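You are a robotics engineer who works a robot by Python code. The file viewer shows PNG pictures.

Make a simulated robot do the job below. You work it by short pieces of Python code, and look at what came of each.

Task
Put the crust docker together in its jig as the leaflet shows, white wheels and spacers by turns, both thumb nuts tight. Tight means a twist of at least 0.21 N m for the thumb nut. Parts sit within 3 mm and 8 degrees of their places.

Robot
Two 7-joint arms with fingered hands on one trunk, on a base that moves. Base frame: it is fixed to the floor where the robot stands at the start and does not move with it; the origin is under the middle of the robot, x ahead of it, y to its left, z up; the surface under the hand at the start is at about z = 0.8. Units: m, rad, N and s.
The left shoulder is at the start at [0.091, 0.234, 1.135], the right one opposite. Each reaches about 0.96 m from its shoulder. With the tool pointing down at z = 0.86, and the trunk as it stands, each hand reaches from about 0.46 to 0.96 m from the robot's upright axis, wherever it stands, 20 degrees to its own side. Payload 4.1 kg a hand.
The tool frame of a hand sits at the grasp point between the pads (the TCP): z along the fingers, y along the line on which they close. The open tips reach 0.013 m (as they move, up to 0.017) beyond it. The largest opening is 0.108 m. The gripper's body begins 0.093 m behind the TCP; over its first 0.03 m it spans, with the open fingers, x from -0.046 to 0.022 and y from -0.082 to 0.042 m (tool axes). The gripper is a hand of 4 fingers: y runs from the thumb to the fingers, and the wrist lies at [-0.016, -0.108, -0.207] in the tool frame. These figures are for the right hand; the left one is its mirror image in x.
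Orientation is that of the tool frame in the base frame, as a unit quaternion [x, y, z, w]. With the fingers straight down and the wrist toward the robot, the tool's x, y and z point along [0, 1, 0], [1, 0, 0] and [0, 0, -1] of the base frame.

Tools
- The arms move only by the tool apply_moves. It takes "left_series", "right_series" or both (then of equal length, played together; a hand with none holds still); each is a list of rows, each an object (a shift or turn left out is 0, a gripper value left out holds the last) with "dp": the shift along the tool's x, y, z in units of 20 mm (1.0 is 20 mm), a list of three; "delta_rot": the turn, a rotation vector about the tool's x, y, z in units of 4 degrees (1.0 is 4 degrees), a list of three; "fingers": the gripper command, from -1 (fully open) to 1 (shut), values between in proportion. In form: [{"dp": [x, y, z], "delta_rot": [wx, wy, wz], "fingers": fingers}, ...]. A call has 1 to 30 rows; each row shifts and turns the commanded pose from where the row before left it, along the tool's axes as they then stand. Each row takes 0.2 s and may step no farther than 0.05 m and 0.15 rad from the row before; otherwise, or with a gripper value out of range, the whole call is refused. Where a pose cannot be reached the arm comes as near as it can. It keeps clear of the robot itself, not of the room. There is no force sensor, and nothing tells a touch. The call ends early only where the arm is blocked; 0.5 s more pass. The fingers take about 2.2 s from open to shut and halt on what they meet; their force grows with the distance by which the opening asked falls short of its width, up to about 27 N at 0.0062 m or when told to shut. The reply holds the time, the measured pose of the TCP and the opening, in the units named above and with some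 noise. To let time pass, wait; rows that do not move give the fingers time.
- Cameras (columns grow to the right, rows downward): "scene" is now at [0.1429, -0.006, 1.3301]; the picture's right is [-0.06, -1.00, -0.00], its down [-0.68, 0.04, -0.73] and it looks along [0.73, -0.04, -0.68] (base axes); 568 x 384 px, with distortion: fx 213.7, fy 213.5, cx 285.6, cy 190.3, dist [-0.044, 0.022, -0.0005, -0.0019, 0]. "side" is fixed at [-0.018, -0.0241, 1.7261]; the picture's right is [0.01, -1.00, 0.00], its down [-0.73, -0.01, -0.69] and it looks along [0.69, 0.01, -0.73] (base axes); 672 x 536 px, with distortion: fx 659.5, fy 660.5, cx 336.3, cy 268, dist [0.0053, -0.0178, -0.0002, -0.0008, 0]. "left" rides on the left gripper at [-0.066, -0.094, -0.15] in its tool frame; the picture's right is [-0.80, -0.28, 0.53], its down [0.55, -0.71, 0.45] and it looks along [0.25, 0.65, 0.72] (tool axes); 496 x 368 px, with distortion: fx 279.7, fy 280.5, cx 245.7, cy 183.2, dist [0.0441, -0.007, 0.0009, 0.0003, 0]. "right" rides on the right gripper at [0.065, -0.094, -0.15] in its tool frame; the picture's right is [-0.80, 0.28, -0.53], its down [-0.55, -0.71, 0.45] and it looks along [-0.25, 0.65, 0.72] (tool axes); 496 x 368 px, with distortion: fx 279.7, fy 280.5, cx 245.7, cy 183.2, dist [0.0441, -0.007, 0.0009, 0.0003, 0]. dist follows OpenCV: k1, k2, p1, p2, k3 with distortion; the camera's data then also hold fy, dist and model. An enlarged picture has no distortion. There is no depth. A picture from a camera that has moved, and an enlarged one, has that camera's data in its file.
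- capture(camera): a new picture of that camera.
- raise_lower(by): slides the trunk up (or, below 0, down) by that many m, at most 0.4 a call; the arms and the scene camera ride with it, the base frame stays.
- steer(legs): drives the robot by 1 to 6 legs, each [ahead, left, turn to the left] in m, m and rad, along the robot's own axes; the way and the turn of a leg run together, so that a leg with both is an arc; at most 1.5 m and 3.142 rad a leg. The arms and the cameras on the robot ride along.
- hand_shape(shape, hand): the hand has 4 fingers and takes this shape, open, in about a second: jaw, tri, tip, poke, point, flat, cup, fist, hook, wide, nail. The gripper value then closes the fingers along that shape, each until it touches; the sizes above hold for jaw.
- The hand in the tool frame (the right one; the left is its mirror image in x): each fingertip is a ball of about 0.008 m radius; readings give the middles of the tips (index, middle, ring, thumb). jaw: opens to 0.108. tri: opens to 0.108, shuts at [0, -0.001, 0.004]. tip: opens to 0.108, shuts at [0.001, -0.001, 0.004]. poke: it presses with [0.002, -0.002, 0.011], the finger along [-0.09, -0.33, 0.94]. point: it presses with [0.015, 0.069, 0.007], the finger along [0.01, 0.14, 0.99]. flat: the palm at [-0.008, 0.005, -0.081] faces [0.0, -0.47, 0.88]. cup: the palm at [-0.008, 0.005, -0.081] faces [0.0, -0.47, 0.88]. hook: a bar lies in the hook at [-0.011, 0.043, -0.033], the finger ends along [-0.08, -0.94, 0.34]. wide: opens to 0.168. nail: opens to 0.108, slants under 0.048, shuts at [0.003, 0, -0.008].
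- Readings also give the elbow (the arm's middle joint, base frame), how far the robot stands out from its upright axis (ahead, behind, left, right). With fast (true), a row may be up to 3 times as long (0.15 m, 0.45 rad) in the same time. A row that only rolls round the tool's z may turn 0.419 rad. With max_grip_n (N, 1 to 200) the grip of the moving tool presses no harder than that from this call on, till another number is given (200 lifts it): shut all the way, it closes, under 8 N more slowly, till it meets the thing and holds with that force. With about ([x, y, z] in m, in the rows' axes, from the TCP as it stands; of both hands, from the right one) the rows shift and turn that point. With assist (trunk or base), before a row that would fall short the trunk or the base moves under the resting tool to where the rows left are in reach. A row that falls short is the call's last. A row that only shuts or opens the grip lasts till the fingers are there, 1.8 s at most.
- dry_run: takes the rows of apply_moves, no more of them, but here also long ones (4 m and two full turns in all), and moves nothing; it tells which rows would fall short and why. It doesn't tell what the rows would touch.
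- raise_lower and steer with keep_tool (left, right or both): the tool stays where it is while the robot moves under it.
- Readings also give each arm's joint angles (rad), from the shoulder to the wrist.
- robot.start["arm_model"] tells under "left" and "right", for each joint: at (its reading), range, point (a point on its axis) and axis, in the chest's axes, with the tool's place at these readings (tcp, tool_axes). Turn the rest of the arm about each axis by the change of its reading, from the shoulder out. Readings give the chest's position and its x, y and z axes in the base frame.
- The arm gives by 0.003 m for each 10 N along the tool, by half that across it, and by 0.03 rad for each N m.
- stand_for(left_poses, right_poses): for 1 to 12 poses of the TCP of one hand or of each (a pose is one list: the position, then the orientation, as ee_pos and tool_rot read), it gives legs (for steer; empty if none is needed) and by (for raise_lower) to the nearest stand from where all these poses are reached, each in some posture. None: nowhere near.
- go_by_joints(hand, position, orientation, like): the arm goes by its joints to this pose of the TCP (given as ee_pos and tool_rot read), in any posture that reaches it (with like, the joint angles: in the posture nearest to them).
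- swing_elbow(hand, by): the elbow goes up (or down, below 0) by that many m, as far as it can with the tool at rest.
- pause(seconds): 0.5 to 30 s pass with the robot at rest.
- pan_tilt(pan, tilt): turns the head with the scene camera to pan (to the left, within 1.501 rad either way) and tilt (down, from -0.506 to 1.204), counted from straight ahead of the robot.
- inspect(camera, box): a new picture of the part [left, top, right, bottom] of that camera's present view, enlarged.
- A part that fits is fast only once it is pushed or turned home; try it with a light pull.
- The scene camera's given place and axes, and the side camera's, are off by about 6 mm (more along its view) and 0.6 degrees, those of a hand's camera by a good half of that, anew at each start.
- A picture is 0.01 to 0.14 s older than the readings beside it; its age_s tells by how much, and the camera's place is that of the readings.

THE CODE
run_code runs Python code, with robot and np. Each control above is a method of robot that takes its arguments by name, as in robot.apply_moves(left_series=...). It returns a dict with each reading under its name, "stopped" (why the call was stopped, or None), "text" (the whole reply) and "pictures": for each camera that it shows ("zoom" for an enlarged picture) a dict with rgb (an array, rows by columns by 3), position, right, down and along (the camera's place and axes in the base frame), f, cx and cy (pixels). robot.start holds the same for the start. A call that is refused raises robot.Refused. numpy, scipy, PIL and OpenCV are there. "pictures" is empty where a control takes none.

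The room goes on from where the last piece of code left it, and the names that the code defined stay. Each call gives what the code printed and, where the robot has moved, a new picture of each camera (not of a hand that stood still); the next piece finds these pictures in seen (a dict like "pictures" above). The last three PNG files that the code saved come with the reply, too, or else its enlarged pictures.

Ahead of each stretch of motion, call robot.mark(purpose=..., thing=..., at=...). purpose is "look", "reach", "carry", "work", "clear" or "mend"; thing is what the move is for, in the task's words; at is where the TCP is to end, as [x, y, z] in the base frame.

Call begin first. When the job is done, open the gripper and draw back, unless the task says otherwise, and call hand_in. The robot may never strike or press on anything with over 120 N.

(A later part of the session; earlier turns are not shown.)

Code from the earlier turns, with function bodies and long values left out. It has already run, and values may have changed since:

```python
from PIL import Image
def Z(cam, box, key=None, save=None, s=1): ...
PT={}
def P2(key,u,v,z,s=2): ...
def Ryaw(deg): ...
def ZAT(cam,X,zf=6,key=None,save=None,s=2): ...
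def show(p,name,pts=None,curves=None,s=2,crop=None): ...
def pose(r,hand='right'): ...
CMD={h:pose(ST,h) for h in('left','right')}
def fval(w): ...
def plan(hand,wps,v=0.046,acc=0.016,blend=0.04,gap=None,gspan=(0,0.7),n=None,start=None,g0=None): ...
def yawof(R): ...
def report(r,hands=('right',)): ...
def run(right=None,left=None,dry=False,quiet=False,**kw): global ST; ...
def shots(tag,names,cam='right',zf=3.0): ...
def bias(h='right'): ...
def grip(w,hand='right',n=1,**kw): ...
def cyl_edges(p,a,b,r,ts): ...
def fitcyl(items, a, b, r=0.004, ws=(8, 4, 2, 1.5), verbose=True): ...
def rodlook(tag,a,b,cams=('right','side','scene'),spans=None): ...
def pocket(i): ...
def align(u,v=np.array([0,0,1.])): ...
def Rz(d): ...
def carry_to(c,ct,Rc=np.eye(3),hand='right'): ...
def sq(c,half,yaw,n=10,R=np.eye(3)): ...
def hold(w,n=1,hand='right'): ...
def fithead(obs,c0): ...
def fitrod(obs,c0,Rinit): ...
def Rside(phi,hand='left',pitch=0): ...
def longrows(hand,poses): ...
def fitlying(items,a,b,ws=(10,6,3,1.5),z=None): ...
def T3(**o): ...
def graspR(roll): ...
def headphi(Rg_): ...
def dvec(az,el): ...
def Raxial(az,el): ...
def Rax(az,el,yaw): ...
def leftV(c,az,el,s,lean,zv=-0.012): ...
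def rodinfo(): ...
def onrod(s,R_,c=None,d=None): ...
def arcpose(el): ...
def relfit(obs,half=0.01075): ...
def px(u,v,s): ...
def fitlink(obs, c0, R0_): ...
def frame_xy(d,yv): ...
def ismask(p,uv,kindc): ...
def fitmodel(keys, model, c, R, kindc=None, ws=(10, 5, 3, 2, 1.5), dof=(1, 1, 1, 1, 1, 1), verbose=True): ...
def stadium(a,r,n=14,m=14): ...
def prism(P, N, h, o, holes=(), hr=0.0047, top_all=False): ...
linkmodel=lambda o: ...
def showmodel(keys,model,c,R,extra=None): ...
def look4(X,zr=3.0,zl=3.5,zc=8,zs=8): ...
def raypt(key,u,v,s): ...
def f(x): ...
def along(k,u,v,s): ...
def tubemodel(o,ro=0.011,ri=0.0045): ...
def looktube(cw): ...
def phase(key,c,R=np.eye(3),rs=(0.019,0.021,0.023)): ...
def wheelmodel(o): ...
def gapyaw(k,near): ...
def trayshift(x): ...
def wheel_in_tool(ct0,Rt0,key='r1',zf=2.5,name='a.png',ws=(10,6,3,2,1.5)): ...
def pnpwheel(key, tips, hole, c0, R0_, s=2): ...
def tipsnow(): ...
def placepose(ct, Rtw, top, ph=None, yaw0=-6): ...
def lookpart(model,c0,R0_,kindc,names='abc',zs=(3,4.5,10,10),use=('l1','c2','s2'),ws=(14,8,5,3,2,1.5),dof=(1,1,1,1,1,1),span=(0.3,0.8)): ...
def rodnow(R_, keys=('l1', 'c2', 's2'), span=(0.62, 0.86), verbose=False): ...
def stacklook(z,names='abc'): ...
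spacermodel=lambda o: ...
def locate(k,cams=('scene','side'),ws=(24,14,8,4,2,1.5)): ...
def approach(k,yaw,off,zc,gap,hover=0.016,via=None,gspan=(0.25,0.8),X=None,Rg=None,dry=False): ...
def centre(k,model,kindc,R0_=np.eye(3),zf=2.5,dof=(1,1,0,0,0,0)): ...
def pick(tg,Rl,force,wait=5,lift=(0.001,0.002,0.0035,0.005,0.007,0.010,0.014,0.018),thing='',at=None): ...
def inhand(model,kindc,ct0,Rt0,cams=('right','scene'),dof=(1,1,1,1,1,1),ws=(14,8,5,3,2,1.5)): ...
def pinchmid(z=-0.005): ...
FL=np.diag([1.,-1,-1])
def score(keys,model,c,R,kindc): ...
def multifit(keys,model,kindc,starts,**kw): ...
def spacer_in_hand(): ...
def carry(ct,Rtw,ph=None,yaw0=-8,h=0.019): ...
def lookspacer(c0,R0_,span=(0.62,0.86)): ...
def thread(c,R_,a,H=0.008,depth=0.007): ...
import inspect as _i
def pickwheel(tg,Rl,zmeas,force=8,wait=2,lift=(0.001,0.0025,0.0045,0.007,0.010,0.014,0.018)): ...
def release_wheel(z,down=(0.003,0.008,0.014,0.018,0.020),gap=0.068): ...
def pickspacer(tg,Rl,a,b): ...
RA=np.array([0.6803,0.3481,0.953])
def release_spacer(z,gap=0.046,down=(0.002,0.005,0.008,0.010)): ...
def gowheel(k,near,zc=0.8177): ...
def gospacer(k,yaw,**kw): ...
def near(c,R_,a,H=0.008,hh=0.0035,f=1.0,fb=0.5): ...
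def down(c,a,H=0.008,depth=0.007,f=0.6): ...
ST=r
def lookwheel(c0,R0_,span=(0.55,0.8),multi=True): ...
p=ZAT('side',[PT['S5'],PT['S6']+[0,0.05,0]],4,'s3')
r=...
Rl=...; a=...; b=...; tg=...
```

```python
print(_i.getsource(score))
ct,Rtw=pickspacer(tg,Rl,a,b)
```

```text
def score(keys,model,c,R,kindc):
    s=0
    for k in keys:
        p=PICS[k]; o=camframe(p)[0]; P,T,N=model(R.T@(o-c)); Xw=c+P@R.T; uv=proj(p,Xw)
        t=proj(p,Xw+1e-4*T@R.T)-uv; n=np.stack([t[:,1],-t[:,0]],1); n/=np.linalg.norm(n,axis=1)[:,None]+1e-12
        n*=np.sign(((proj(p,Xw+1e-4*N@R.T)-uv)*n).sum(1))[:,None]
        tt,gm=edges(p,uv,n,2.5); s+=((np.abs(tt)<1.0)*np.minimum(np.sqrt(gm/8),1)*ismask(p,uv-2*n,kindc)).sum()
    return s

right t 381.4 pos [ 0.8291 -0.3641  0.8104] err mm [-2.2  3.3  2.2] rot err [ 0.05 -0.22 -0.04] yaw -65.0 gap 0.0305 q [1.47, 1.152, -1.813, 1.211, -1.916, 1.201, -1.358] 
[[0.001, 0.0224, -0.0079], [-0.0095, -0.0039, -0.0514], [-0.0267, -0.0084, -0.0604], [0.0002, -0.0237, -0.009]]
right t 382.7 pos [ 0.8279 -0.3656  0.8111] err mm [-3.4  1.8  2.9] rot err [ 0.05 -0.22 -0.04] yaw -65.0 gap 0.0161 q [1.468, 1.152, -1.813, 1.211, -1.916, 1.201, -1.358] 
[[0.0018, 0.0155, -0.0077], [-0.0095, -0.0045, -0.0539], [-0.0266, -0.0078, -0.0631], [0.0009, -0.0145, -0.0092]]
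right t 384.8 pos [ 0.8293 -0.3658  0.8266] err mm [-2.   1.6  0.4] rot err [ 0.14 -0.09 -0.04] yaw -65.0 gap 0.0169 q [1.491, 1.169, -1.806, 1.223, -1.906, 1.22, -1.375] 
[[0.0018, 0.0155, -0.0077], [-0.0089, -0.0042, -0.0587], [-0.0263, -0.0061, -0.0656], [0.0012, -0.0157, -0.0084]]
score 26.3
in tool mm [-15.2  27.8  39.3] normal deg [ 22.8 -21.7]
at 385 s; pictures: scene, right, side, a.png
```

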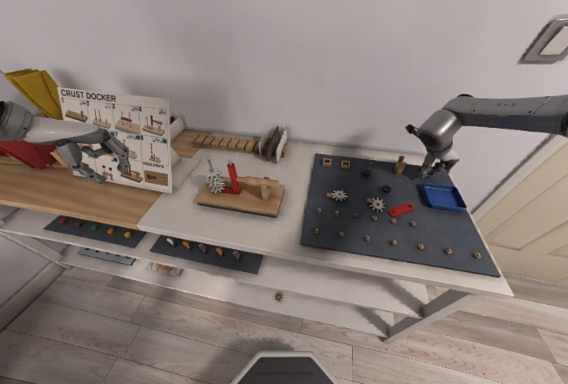

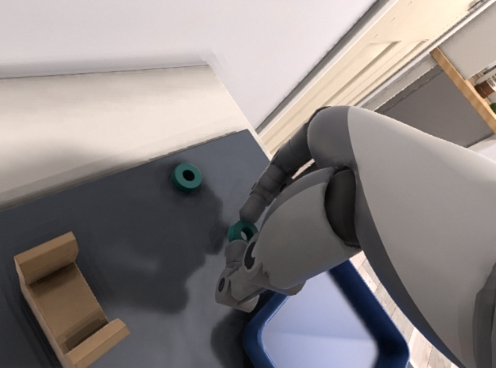

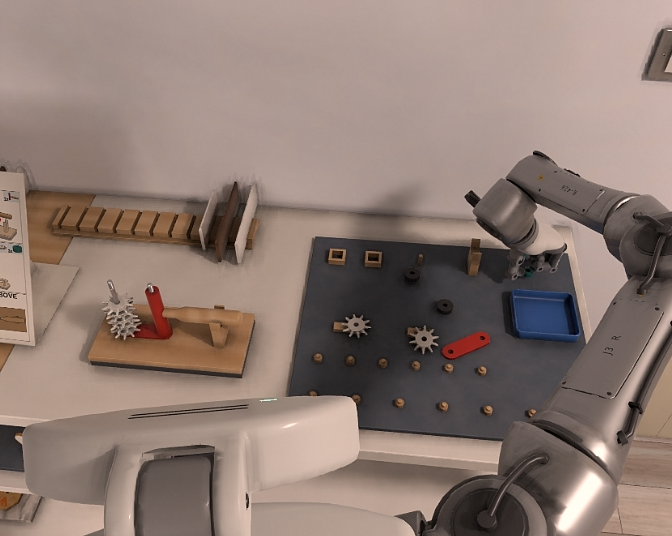

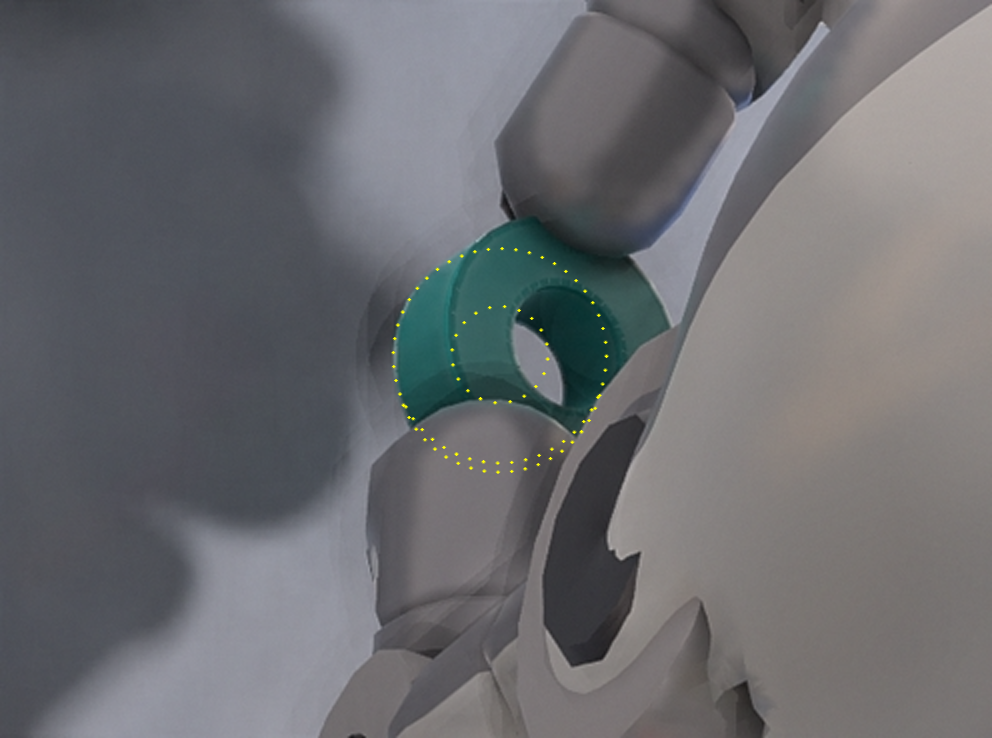

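```python
def spacer_in_hand2(cams=('side',)):
    pm,Rm=pose(ST); m=pinchmid(-0.004); X=pm+Rm@m; ZAT('right',[X],4.5,'hr'); keys=['hr']
    for cam in cams: ZAT(cam,[X],16,'h'+cam); keys.append('h'+cam)
    starts=[]
    for tx in(-12,0,10):
        for ty in(-14,0):
            for dx in(-0.003,0):
                n=np.array([np.tan(np.radians(tx)),np.tan(np.radians(ty)),-1.]); n/=np.linalg.norm(n)
                starts.append((pm+Rm@(m+[dx,0,0]),Rm@align(np.array([0,0,-1.]),n)@FL))
    c,R_=multifit(keys,spacermodel,'teal',starts,ws=(12,8,5,3,2,1.5),dof=(1,1,1,1,1,0)); showmodel(keys,spacermodel,c,R_)
    ct,Rt_=Rm.T@(c-pm),Rm.T@R_; print('in tool mm',(ct*1000).round(1),'normal deg',np.degrees(Rt_[:2,2]).round(1)); return ct,Rt_
ct,Rtw=spacer_in_hand2(('side','scene'))
```

```text
score 57.1
in tool mm [ 2.   3.9 -2.6] normal deg [0.4 3.2]
at 385 s; pictures: a.png, b.png, c.png
```

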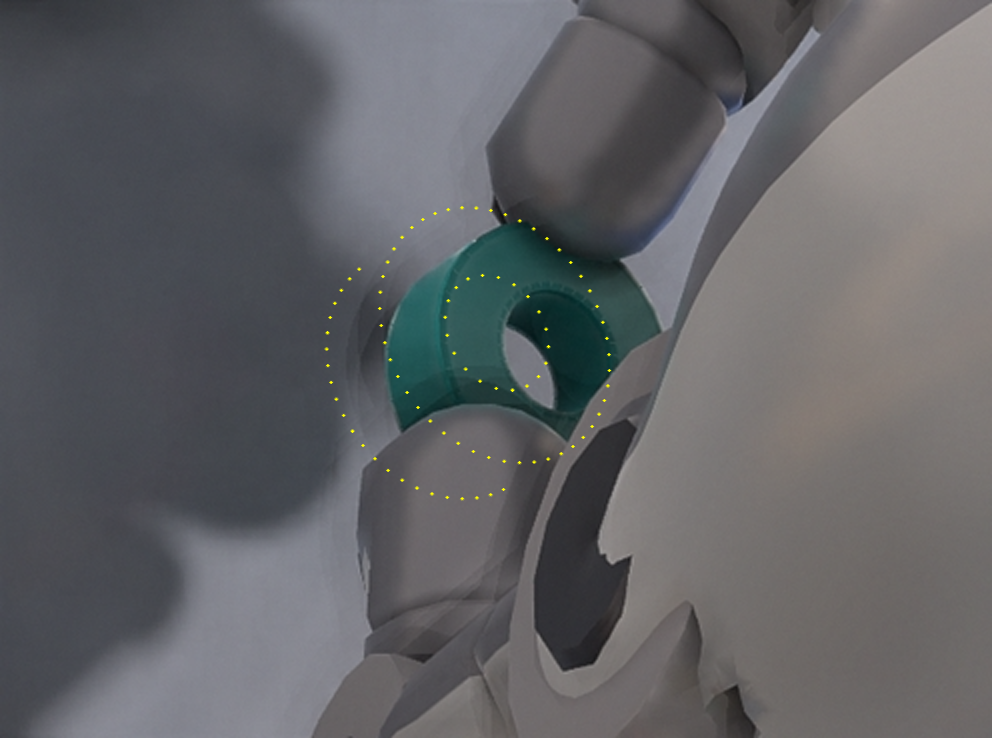

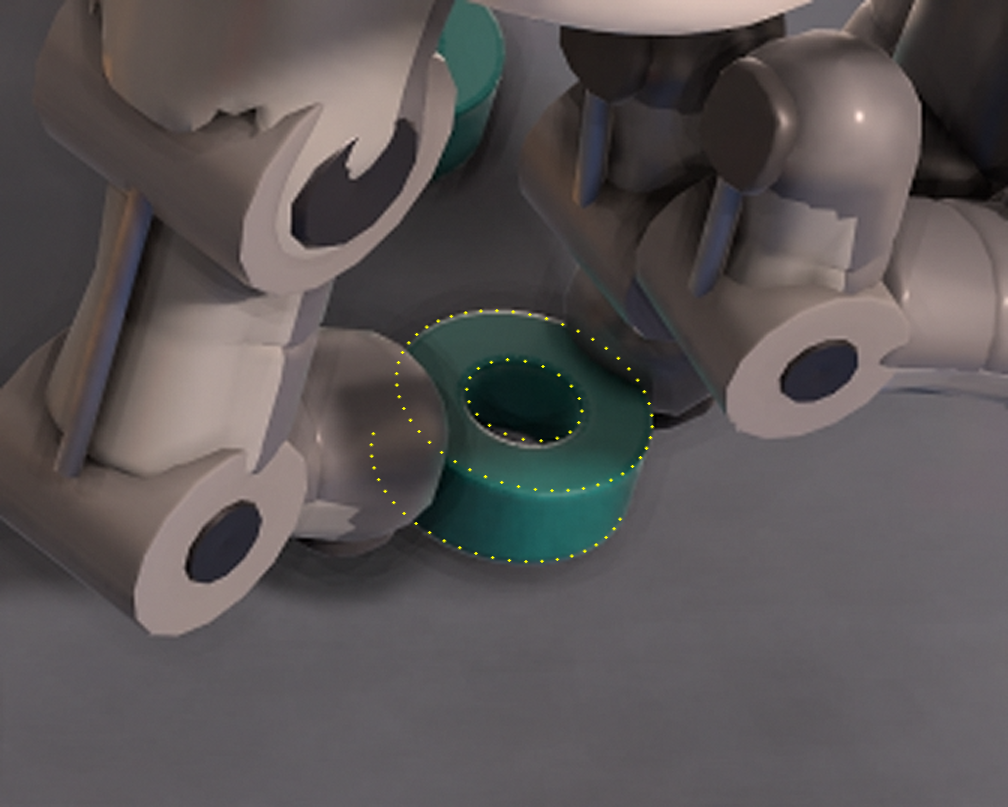

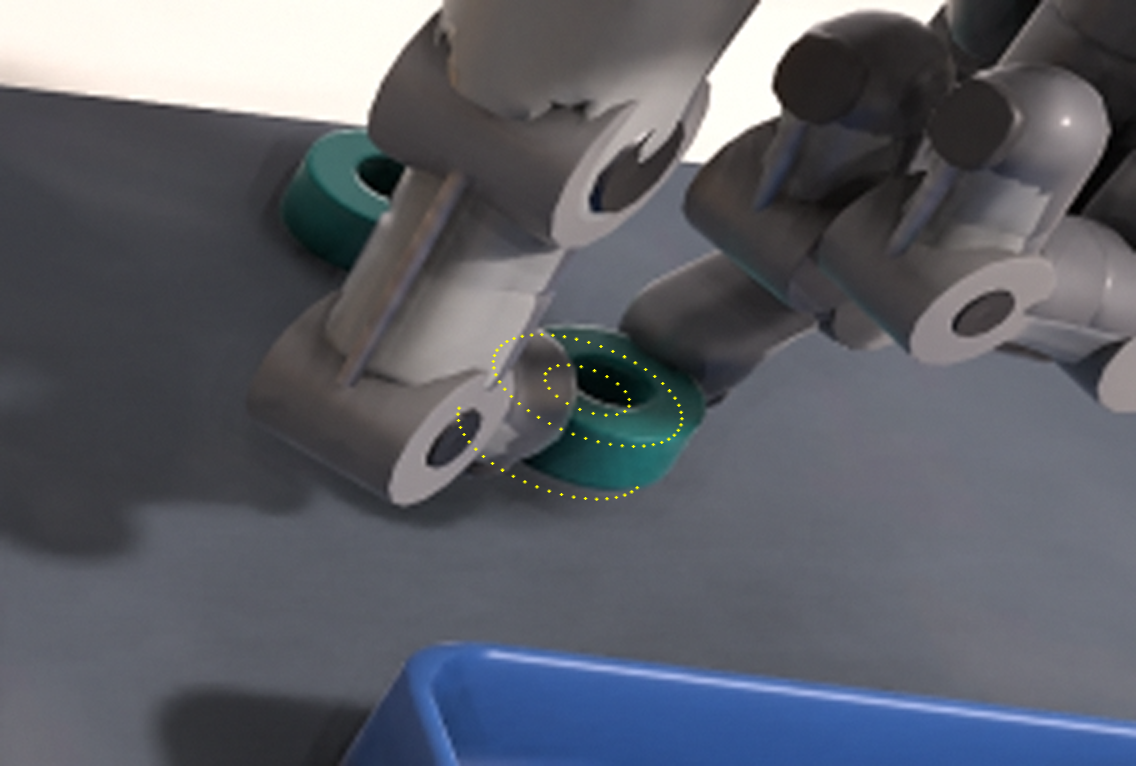

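```python
pm,Rm=pose(ST); X=P2('hr',556,350,pm[2]+0.004)
starts=[]
for tx in(-12,-5,0):
    for ty in(-8,0):
        n=np.array([np.tan(np.radians(tx)),np.tan(np.radians(ty)),-1.]); n/=np.linalg.norm(n); starts.append((X,Rm@align(np.array([0,0,-1.]),n)@FL))
c,R_=multifit(['hr'],spacermodel,'teal',starts,ws=(8,5,3,2,1.5),dof=(1,1,1,1,1,0)); showmodel(['hr'],spacermodel,c,R_)
ct,Rtw=Rm.T@(c-pm),Rm.T@R_; print('in tool mm',(ct*1000).round(1),'normal deg',np.degrees(Rtw[:2,2]).round(1))
```

```text
score 33.4
in tool mm [-1.7  3.3 -5.7] normal deg [ 1.4 -4.2]
at 385 s; pictures: a.png
```

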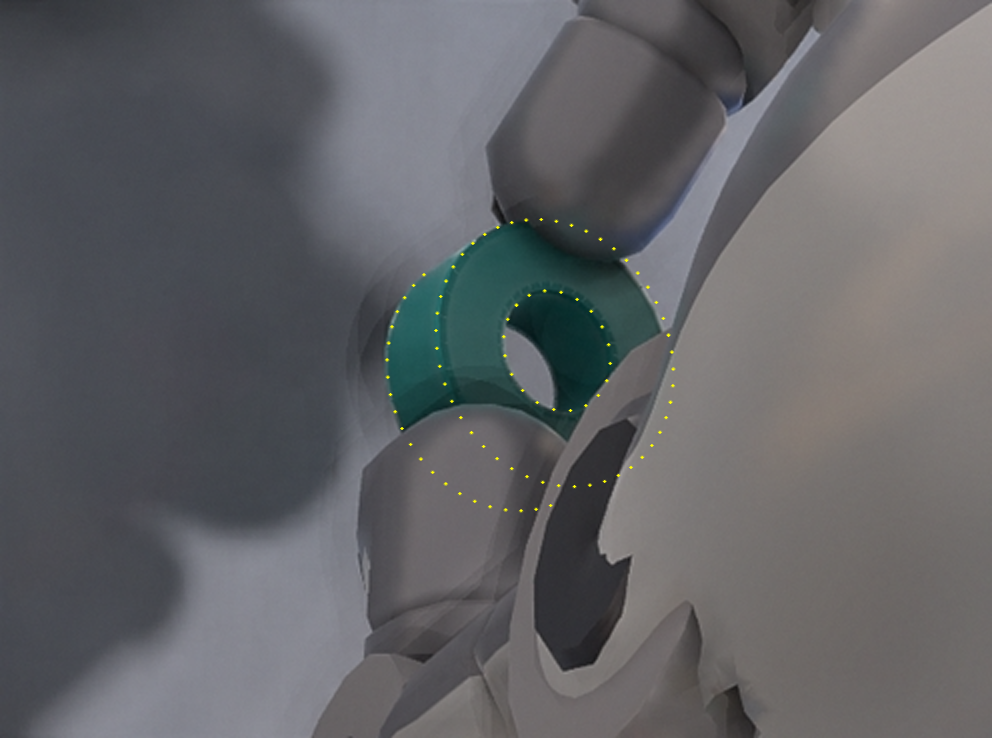

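```python
r=robot.pause(seconds=2); ST=r; print(r['clock'],r['right_fingertips'],r['right_finger_gap'])
pm,Rm=pose(ST); ZAT('right',[pm+Rm@pinchmid(-0.004)],4.5,'hr'); ZAT('side',[pm+Rm@pinchmid(-0.004)],16,'hside','b.png',1.5)
c,R_=fitmodel(['hr'],spacermodel,pm+Rm@ct,Rm@Rtw,'teal',ws=(12,8,5,3,2,1.5),dof=(1,1,1,1,1,0)); showmodel(['hr'],spacermodel,c,R_)
print('in tool mm',(Rm.T@(c-pm)*1000).round(1),'normal deg',np.degrees((Rm.T@R_)[:2,2]).round(1))
```

```text
386.8 [[0.0025, 0.0154, -0.0067], [-0.0088, -0.0041, -0.0579], [-0.0263, -0.0061, -0.0656], [0.0012, -0.0157, -0.0084]] 0.0141
Traceback (most recent call last):
  File "code206", line 2, in <module>
    pm,Rm=pose(ST); ZAT('right',[pm+Rm@pinchmid(-0.004)],4.5,'hr'); ZAT('side',[pm+Rm@pinchmid(-0.004)],16,'hside','b.png',1.5)
                                                                    ~~~^^^^^^^^^^^^^^^^^^^^^^^^^^^^^^^^^^^^^^^^^^^^^^^^^^^^^^^^
  File "code20", line 13, in ZAT
    return Z(cam,[l,t,l+w,t+h],key,save,s)
  File "code8", line 7, in Z
    if save: up(p,save,s)
             ~~^^^^^^^^^^
  File "code6", line 2, in up
    Image.fromarray(p['rgb']).resize((p['rgb'].shape[1]*s,p['rgb'].shape[0]*s),Image.LANCZOS).save(name)
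    ~~~~~~~~~~~~~~~~~~~~~~~~~~~~~~~~^^^^^^^^^^^^^^^^^^^^^^^^^^^^^^^^^^^^^^^^^^^^^^^^^^^^^^^^^
TypeError: 'float' object cannot be interpreted as an integer
at 387 s; pictures: scene, right, side, 1255_zoom.png, 1257_zoom.png
```

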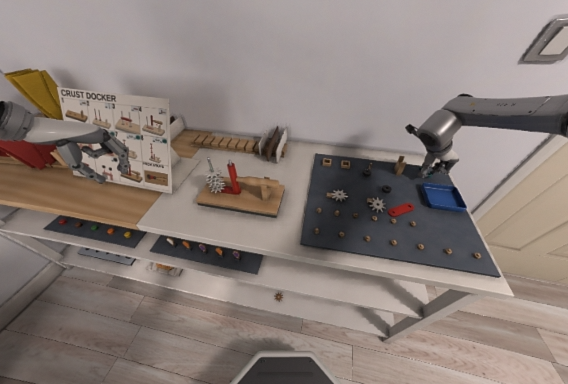

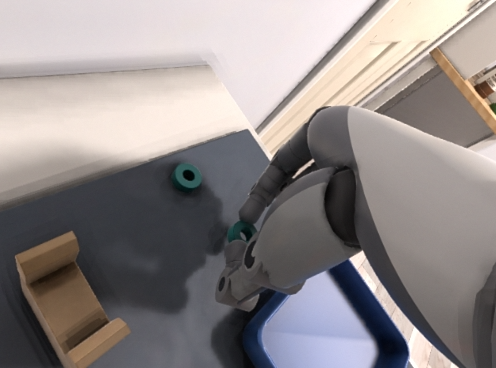

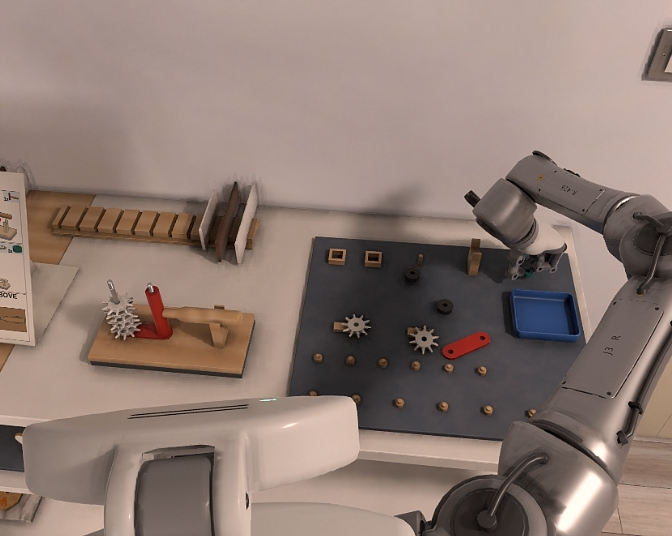

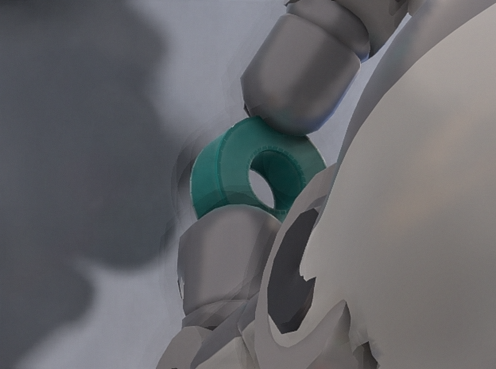

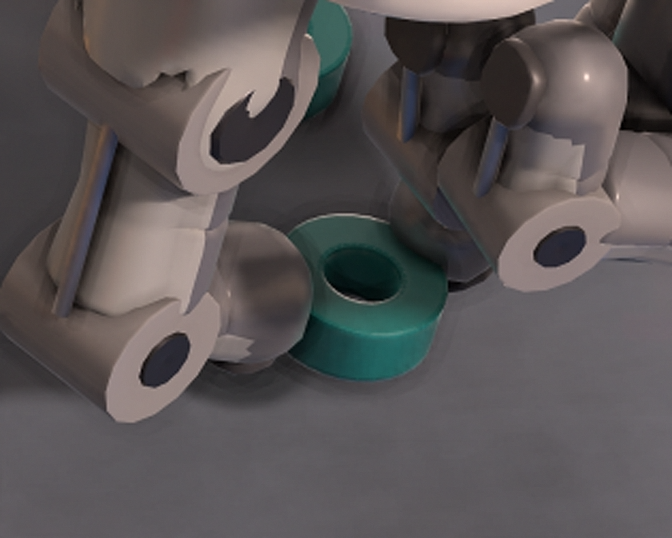

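```python
c,R_=fitmodel(['hr'],spacermodel,pm+Rm@ct,Rm@Rtw,'teal',ws=(12,8,5,3,2,1.5),dof=(1,1,1,1,1,0)); showmodel(['hr'],spacermodel,c,R_)
print('in tool mm',(Rm.T@(c-pm)*1000).round(1),'normal deg',np.degrees((Rm.T@R_)[:2,2]).round(1))
```

```text
c [ 0.829  -0.3695  0.8311] n [('right', 41)] med res 0.16
in tool mm [-1.9  3.6 -4.4] normal deg [ 2.5 -3.3]
at 387 s; pictures: a.png
```

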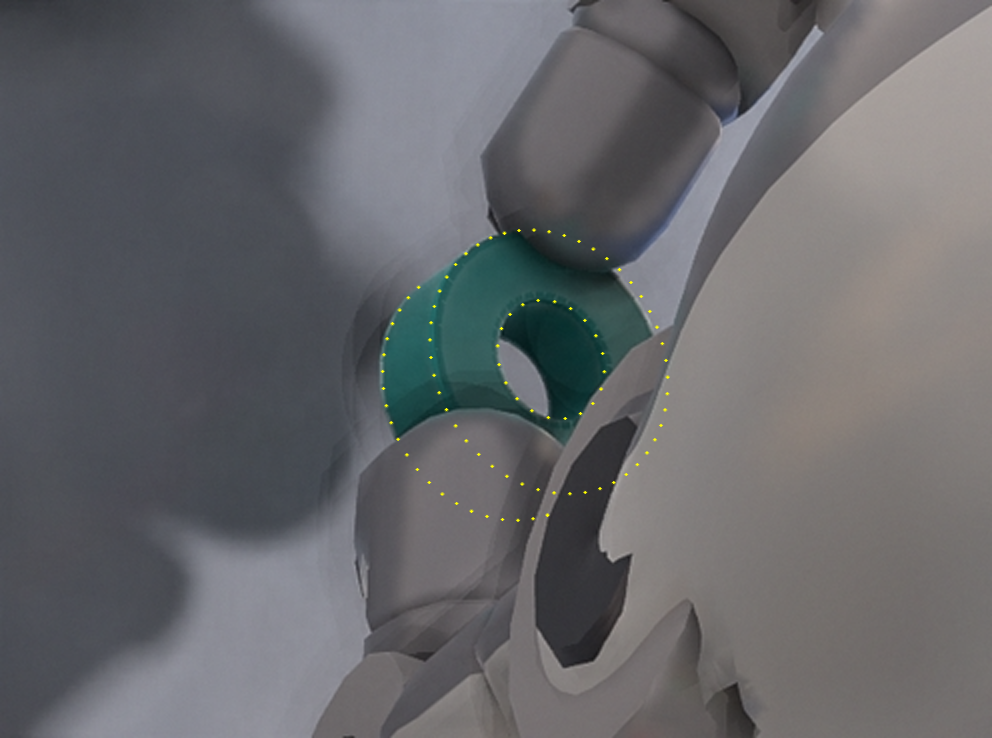

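```python
Xs=pm+Rm@pinchmid(-0.004)
pA=ZAT('side',[Xs],16,'sA'); hA=ZAT('right',[Xs],4.5,'hA')
r=robot.pause(seconds=3); print(r['clock'],r['right_fingertips'],r['right_finger_gap'])
pB=ZAT('side',[Xs],16,'sB'); hB=ZAT('right',[Xs],4.5,'hB'); ST=r
def tealc(p):
    im=p['rgb'].astype(float); m=(im[...,1]>im[...,0]*1.35)&(im[...,1]>30); m[:int(m.shape[0]*0.28)]=False; ys,xs=np.nonzero(m); return np.array([xs.mean(),ys.mean(),m.sum()]).round(1)
print(tealc(pA),tealc(pB),tealc(hA),tealc(hB))
Image.fromarray(np.hstack([pA['rgb'],pB['rgb']])).save('a.png'); Image.fromarray(np.hstack([hA['rgb'],hB['rgb']])).save('b.png')
```

```text
389.8 [[0.0018, 0.0162, -0.0084], [-0.0103, -0.0029, -0.058], [-0.0263, -0.0061, -0.0656], [0.0012, -0.0157, -0.0084]] 0.0151
[  368.1   302.7 16297. ] [  368.7   299.1 16499. ] [ 252.6  167.1 8504. ] [ 253.8  166.1 8555. ]
at 390 s; pictures: scene, side, a.png, b.png
```

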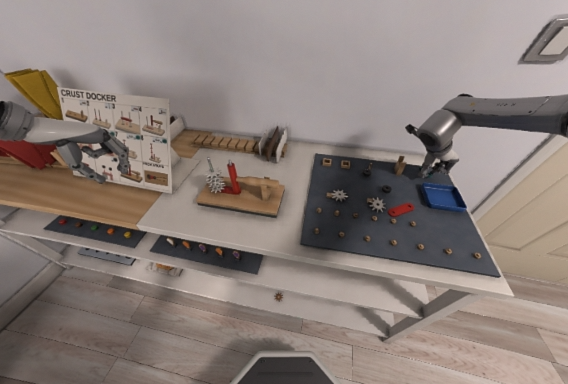

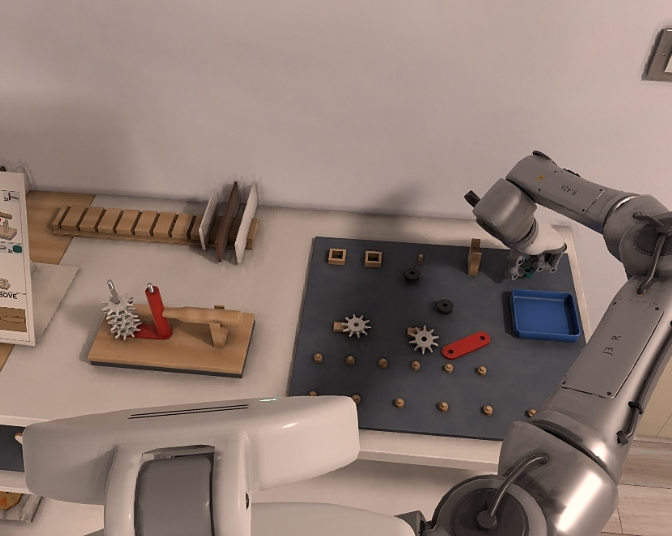

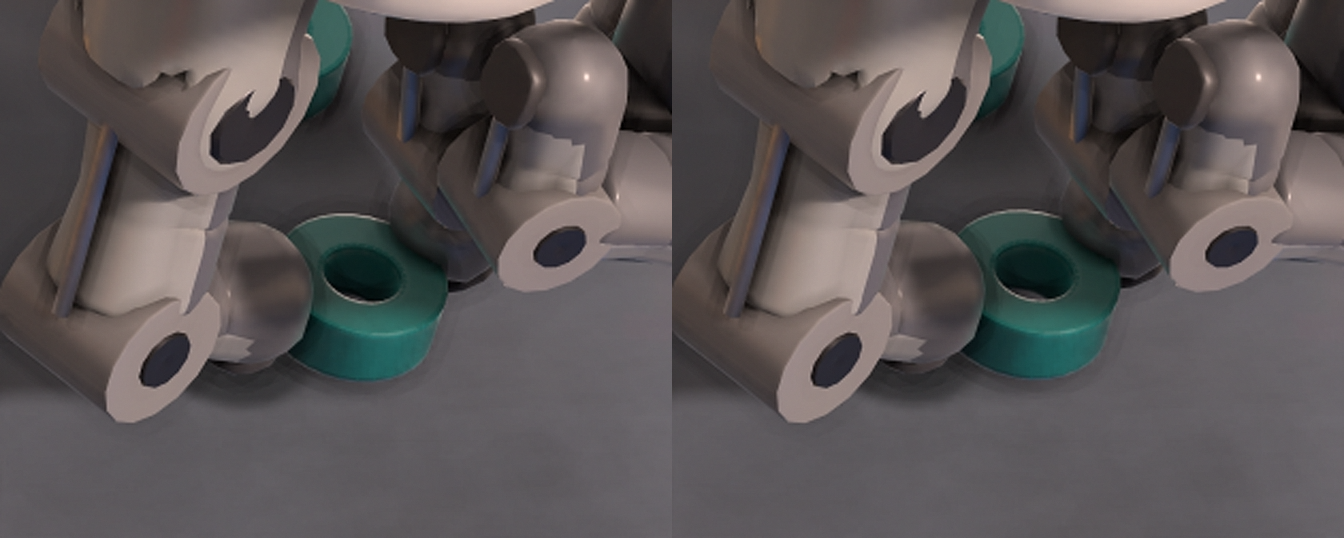

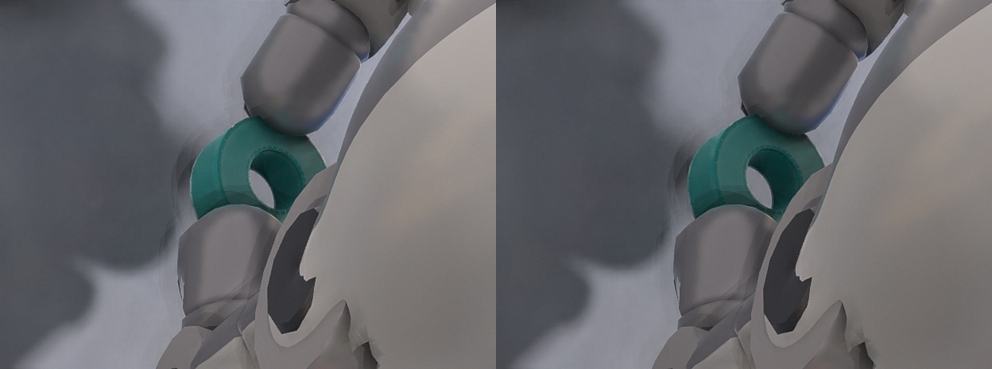

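```python
ct=np.array([-0.0012,0.002,-0.005])
def lookspacer(c0,R0_,span=(0.62,0.86),multi=False):
    X=np.array(c0)+[0,0,-0.012]
    ZAT('right',[c0],4.5,'r1'); ZAT('left',[X],5.5,'l1'); ZAT('scene',[X],12,'c2'); ZAT('side',[X],12,'s2')
    ds=[(0,0,0),(0.0015,0,0),(-0.0015,0,0),(0,0,0.002),(0,0,-0.002)]
    if multi: ds+=[(dx,dy,dz) for dx in(-0.003,0,0.003) for dy in(-0.0025,0.0025) for dz in(-0.002,0.001)]
    c,R_=multifit(['l1','c2','s2'],spacermodel,'teal',[(c0+np.array(d),R0_) for d in ds],ws=(12,8,5,3,2,1.5),dof=(1,1,1,1,1,0))
    showmodel(['r1','l1','c2'],spacermodel,c,R_,{'rA':RA}); a=rodnow(RA,span=span); pm,Rm=pose(ST)
    print('rod',a,'bottom-rod',((c-0.008*R_[:,2]-a)*1000).round(1),'tilt',np.degrees(R_[:2,2]).round(1),'in tool',(Rm.T@(c-pm)*1000).round(1)); return c,R_,a
RA=np.array([0.6808,0.3484,0.953]); BJ=np.array([-0.0013,0.002,0.0013])
pm,Rm=carry(ct,Rtw,None,-4,0.018)
c,R_,a=lookspacer(pm+Rm@ct,Rm@Rtw,span=(0.64,0.84),multi=True)
```

```text
right t 395.6 pos [0.6781 0.3497 0.9669] err mm [-1.7  1.8  2. ] rot err [ 0.18 -0.29 -0.31] yaw -4.2 gap 0.0001 q [1.908, 0.126, -1.492, 0.998, -1.77, 1.384, -1.637] 
[[0.0026, 0.0058, -0.0071], [-0.0093, -0.0025, -0.064], [-0.0267, -0.0038, -0.0713], [0.0027, -0.0052, -0.0085]]
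score 0.0
rod [0.681  0.3485 0.953 ] bottom-rod [-0.6 -0.2 10.7] tilt [-0.3 -0.2] in tool [-1.2  2.  -5. ]
at 396 s; pictures: scene, right, side, a.png, b.png, c.png
```

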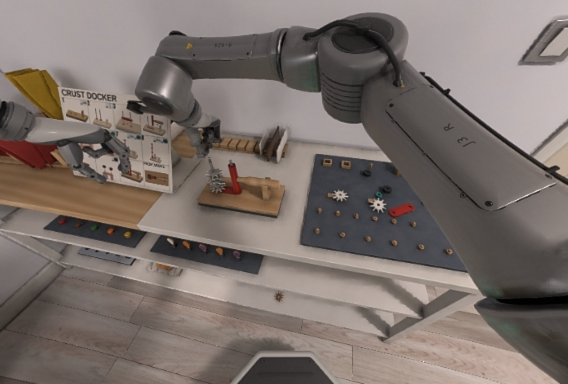

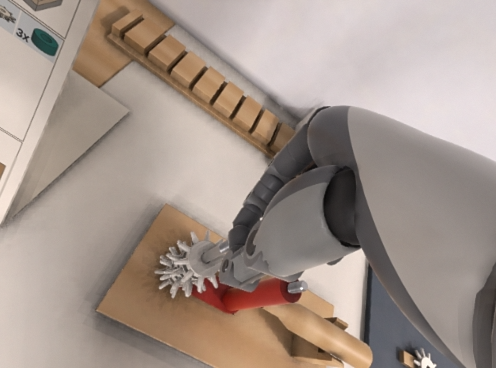

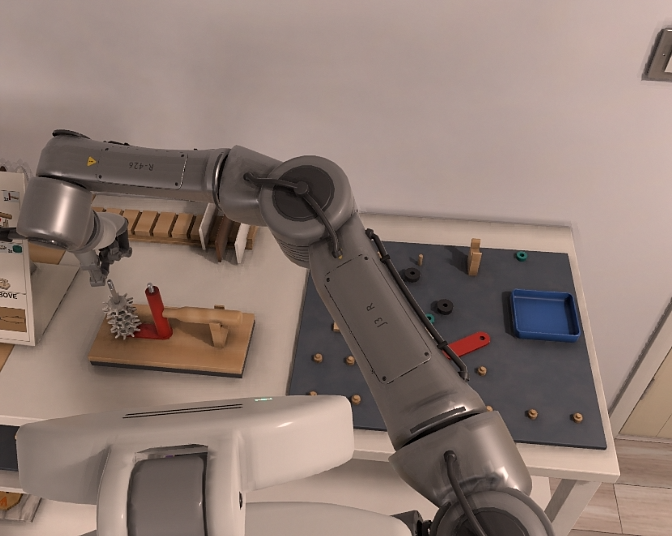

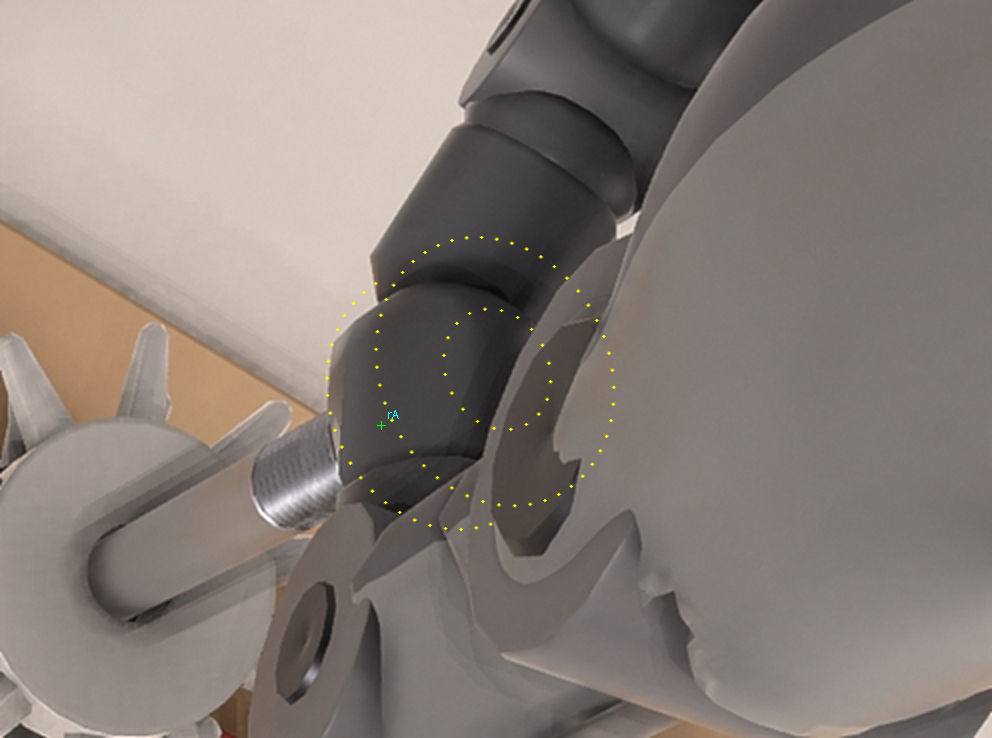

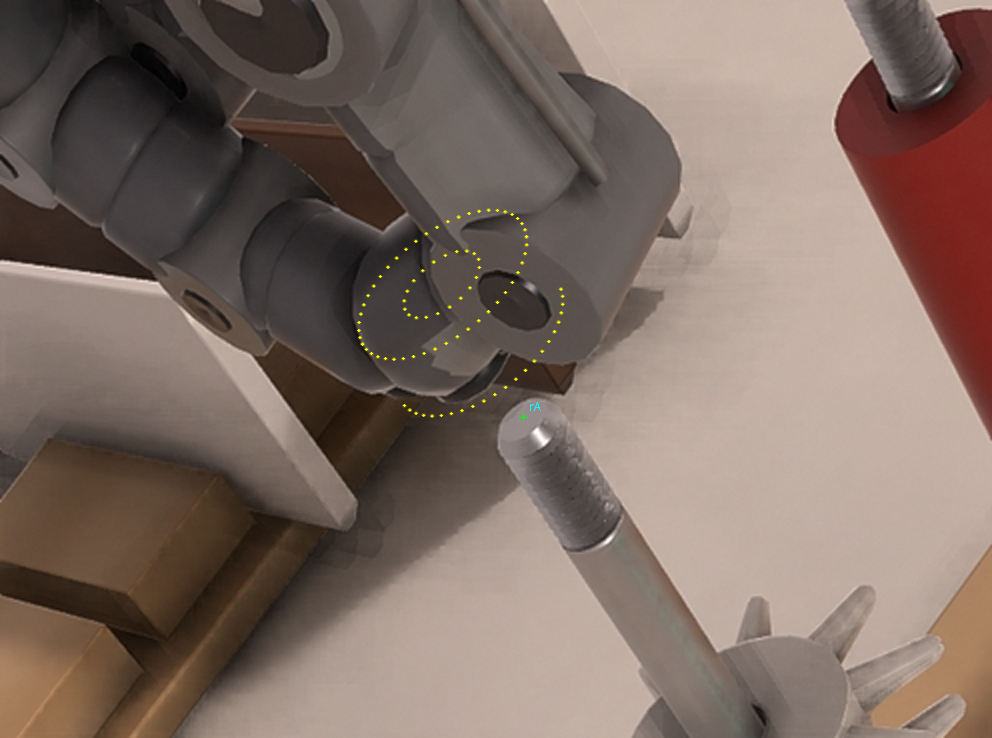

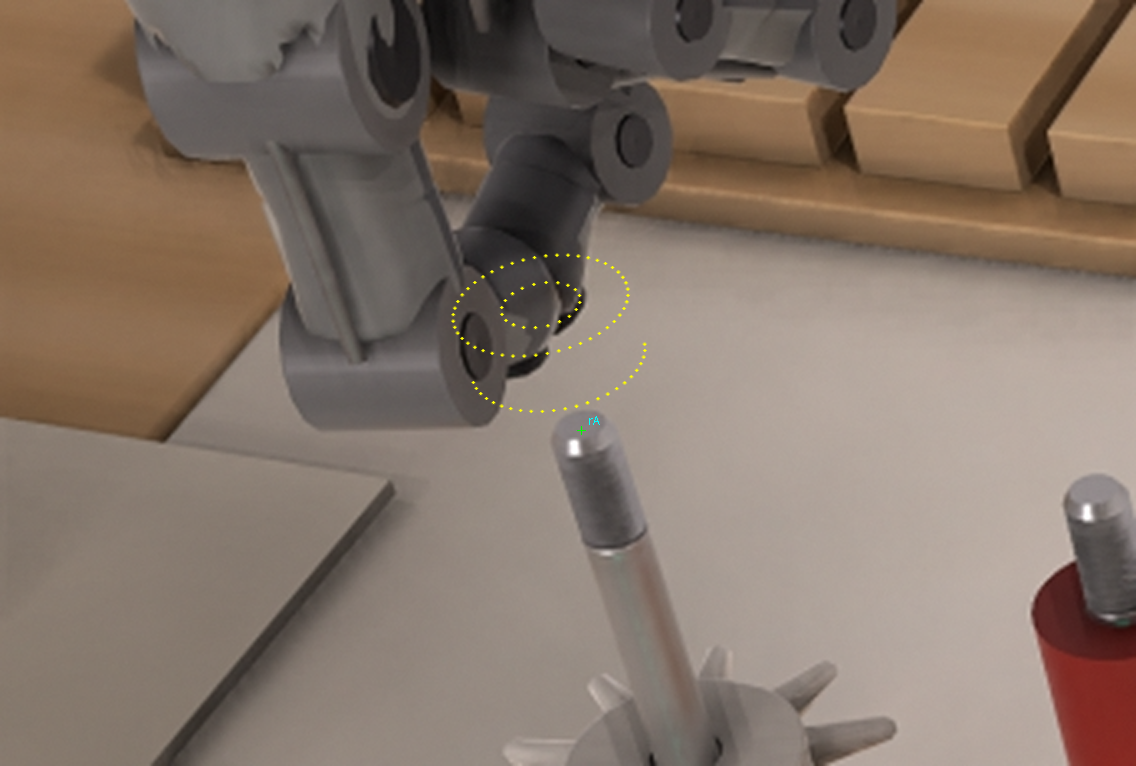

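```python
p=Z('side',[395,285,475,349],'s3'); show(p,'a.png',None,s=1.5)
p=Z('scene',[352,175,412,216],'c3'); show(p,'b.png',None,s=2)
```

```text
at 396 s; pictures: a.png, b.png
```

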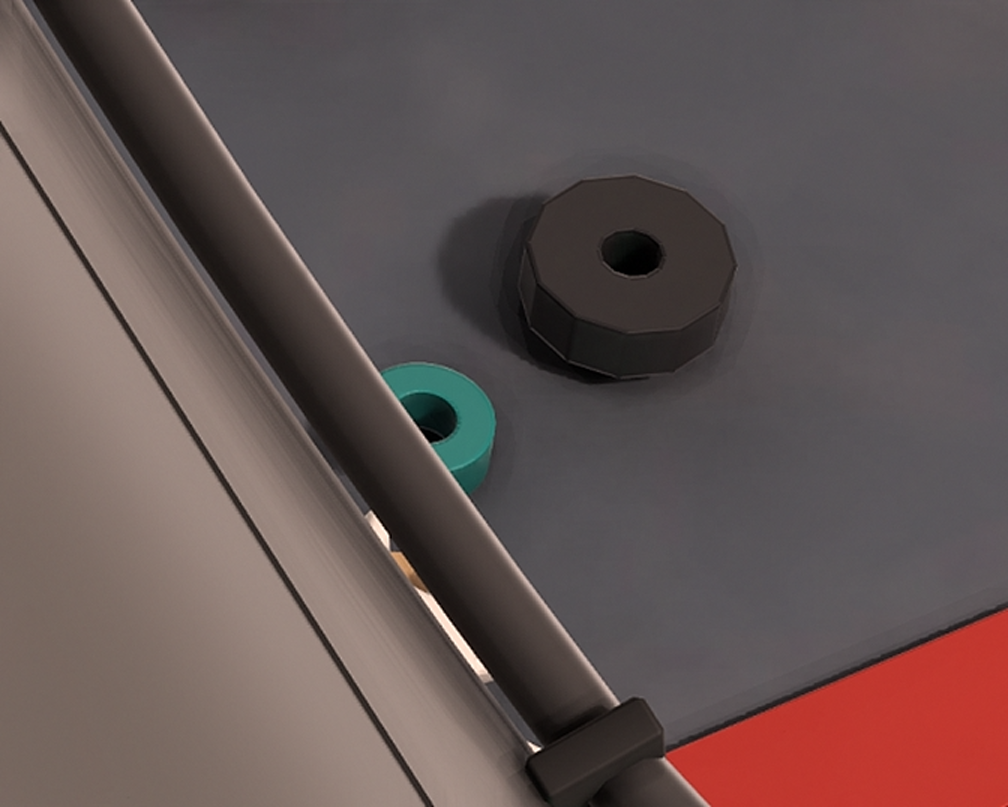

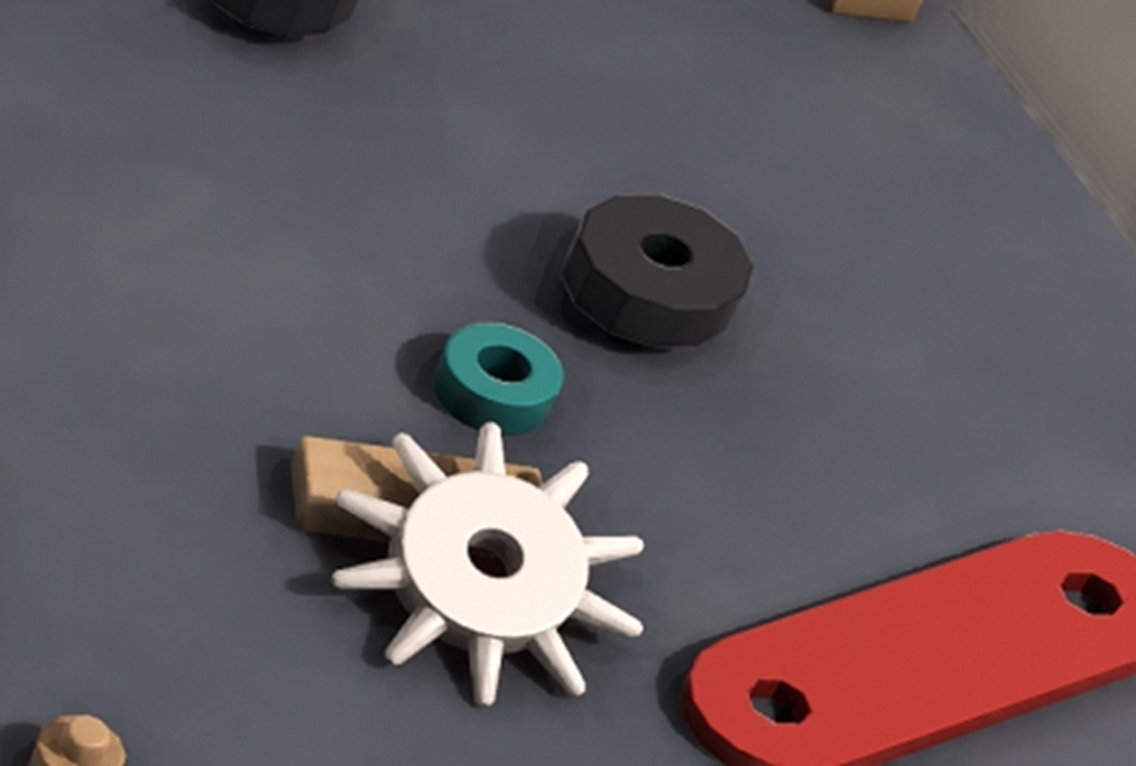

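```python
X=P2('c3',504,362,0.8178); c,R_=fitmodel(['c3'],spacermodel,X,np.eye(3),'teal',ws=(8,4,2,1.5),dof=(1,1,0,0,0,0)); PT['S5']=c
print('nut2',P2('c3',666,249,0.825),P2('s3',631,252,0.825,1.5),PT['nut2'])
r=robot.dry_run(right_series=longrows('right',[(CMD['right'][0]+[0,0,0.06],CMD['right'][1]),(PT['S6']+[0,0,0.13],-40),(PT['S6']+[0,0,-0.01],-40)])); print(r['text'])
X=PT['S6']; robot.mark(purpose='reach',thing='spacer',at=[float(X[0]),float(X[1]),0.809])
Rl=Ryaw(-40); tg=X*[1,1,0]+[0,0,0.8092]-(Rl@np.array([0.0015,0,0]))*[1,1,0]-np.array([-0.0028,0.002,0.0015])
p0,Rc0=CMD['right']
r=run(right=plan('right',[(p0+[0,0,0.025],Rc0,0.02),(tg+[-0.03,0.03,0.15],Rl,0.11),(tg+[0,0,0.05],Rl,0.02),(tg+[0,0,0.016],Rl)],gap=0.031,gspan=(0.15,0.7)))
a,b=centre('S6',spacermodel,'teal',zf=3.5)
```

```text
c [ 0.7243 -0.176   0.8178] n [('scene', 89)] med res 0.17
nut2 [ 0.7493 -0.2066  0.825 ] [ 0.7488 -0.2062  0.825 ] [ 0.7488 -0.2062  0.825 ]
every row is in reach
right fingertips at the last pose, as now bent (base frame): [[0.888, -0.368, 0.815], [0.874, -0.372, 0.872], [0.861, -0.384, 0.879], [0.88, -0.361, 0.817]]
right t 401.0 pos [ 0.8845 -0.3693  0.8232] err mm [-1.8  2.4 -0.5] rot err [ 0.15 -0.06 -0.2 ] yaw -40.2 gap 0.0318 q [1.417, 1.159, -1.73, 1.066, -1.866, 0.918, -1.883] 
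c [ 0.8853 -0.3698  0.8178] n [('right', 76)] med res 0.23
in tool by hand cam [0.1 0.9 5.4] by FK [ 0.5 -0.4  5.4]
at 401 s; pictures: scene, right, side, a.png
```

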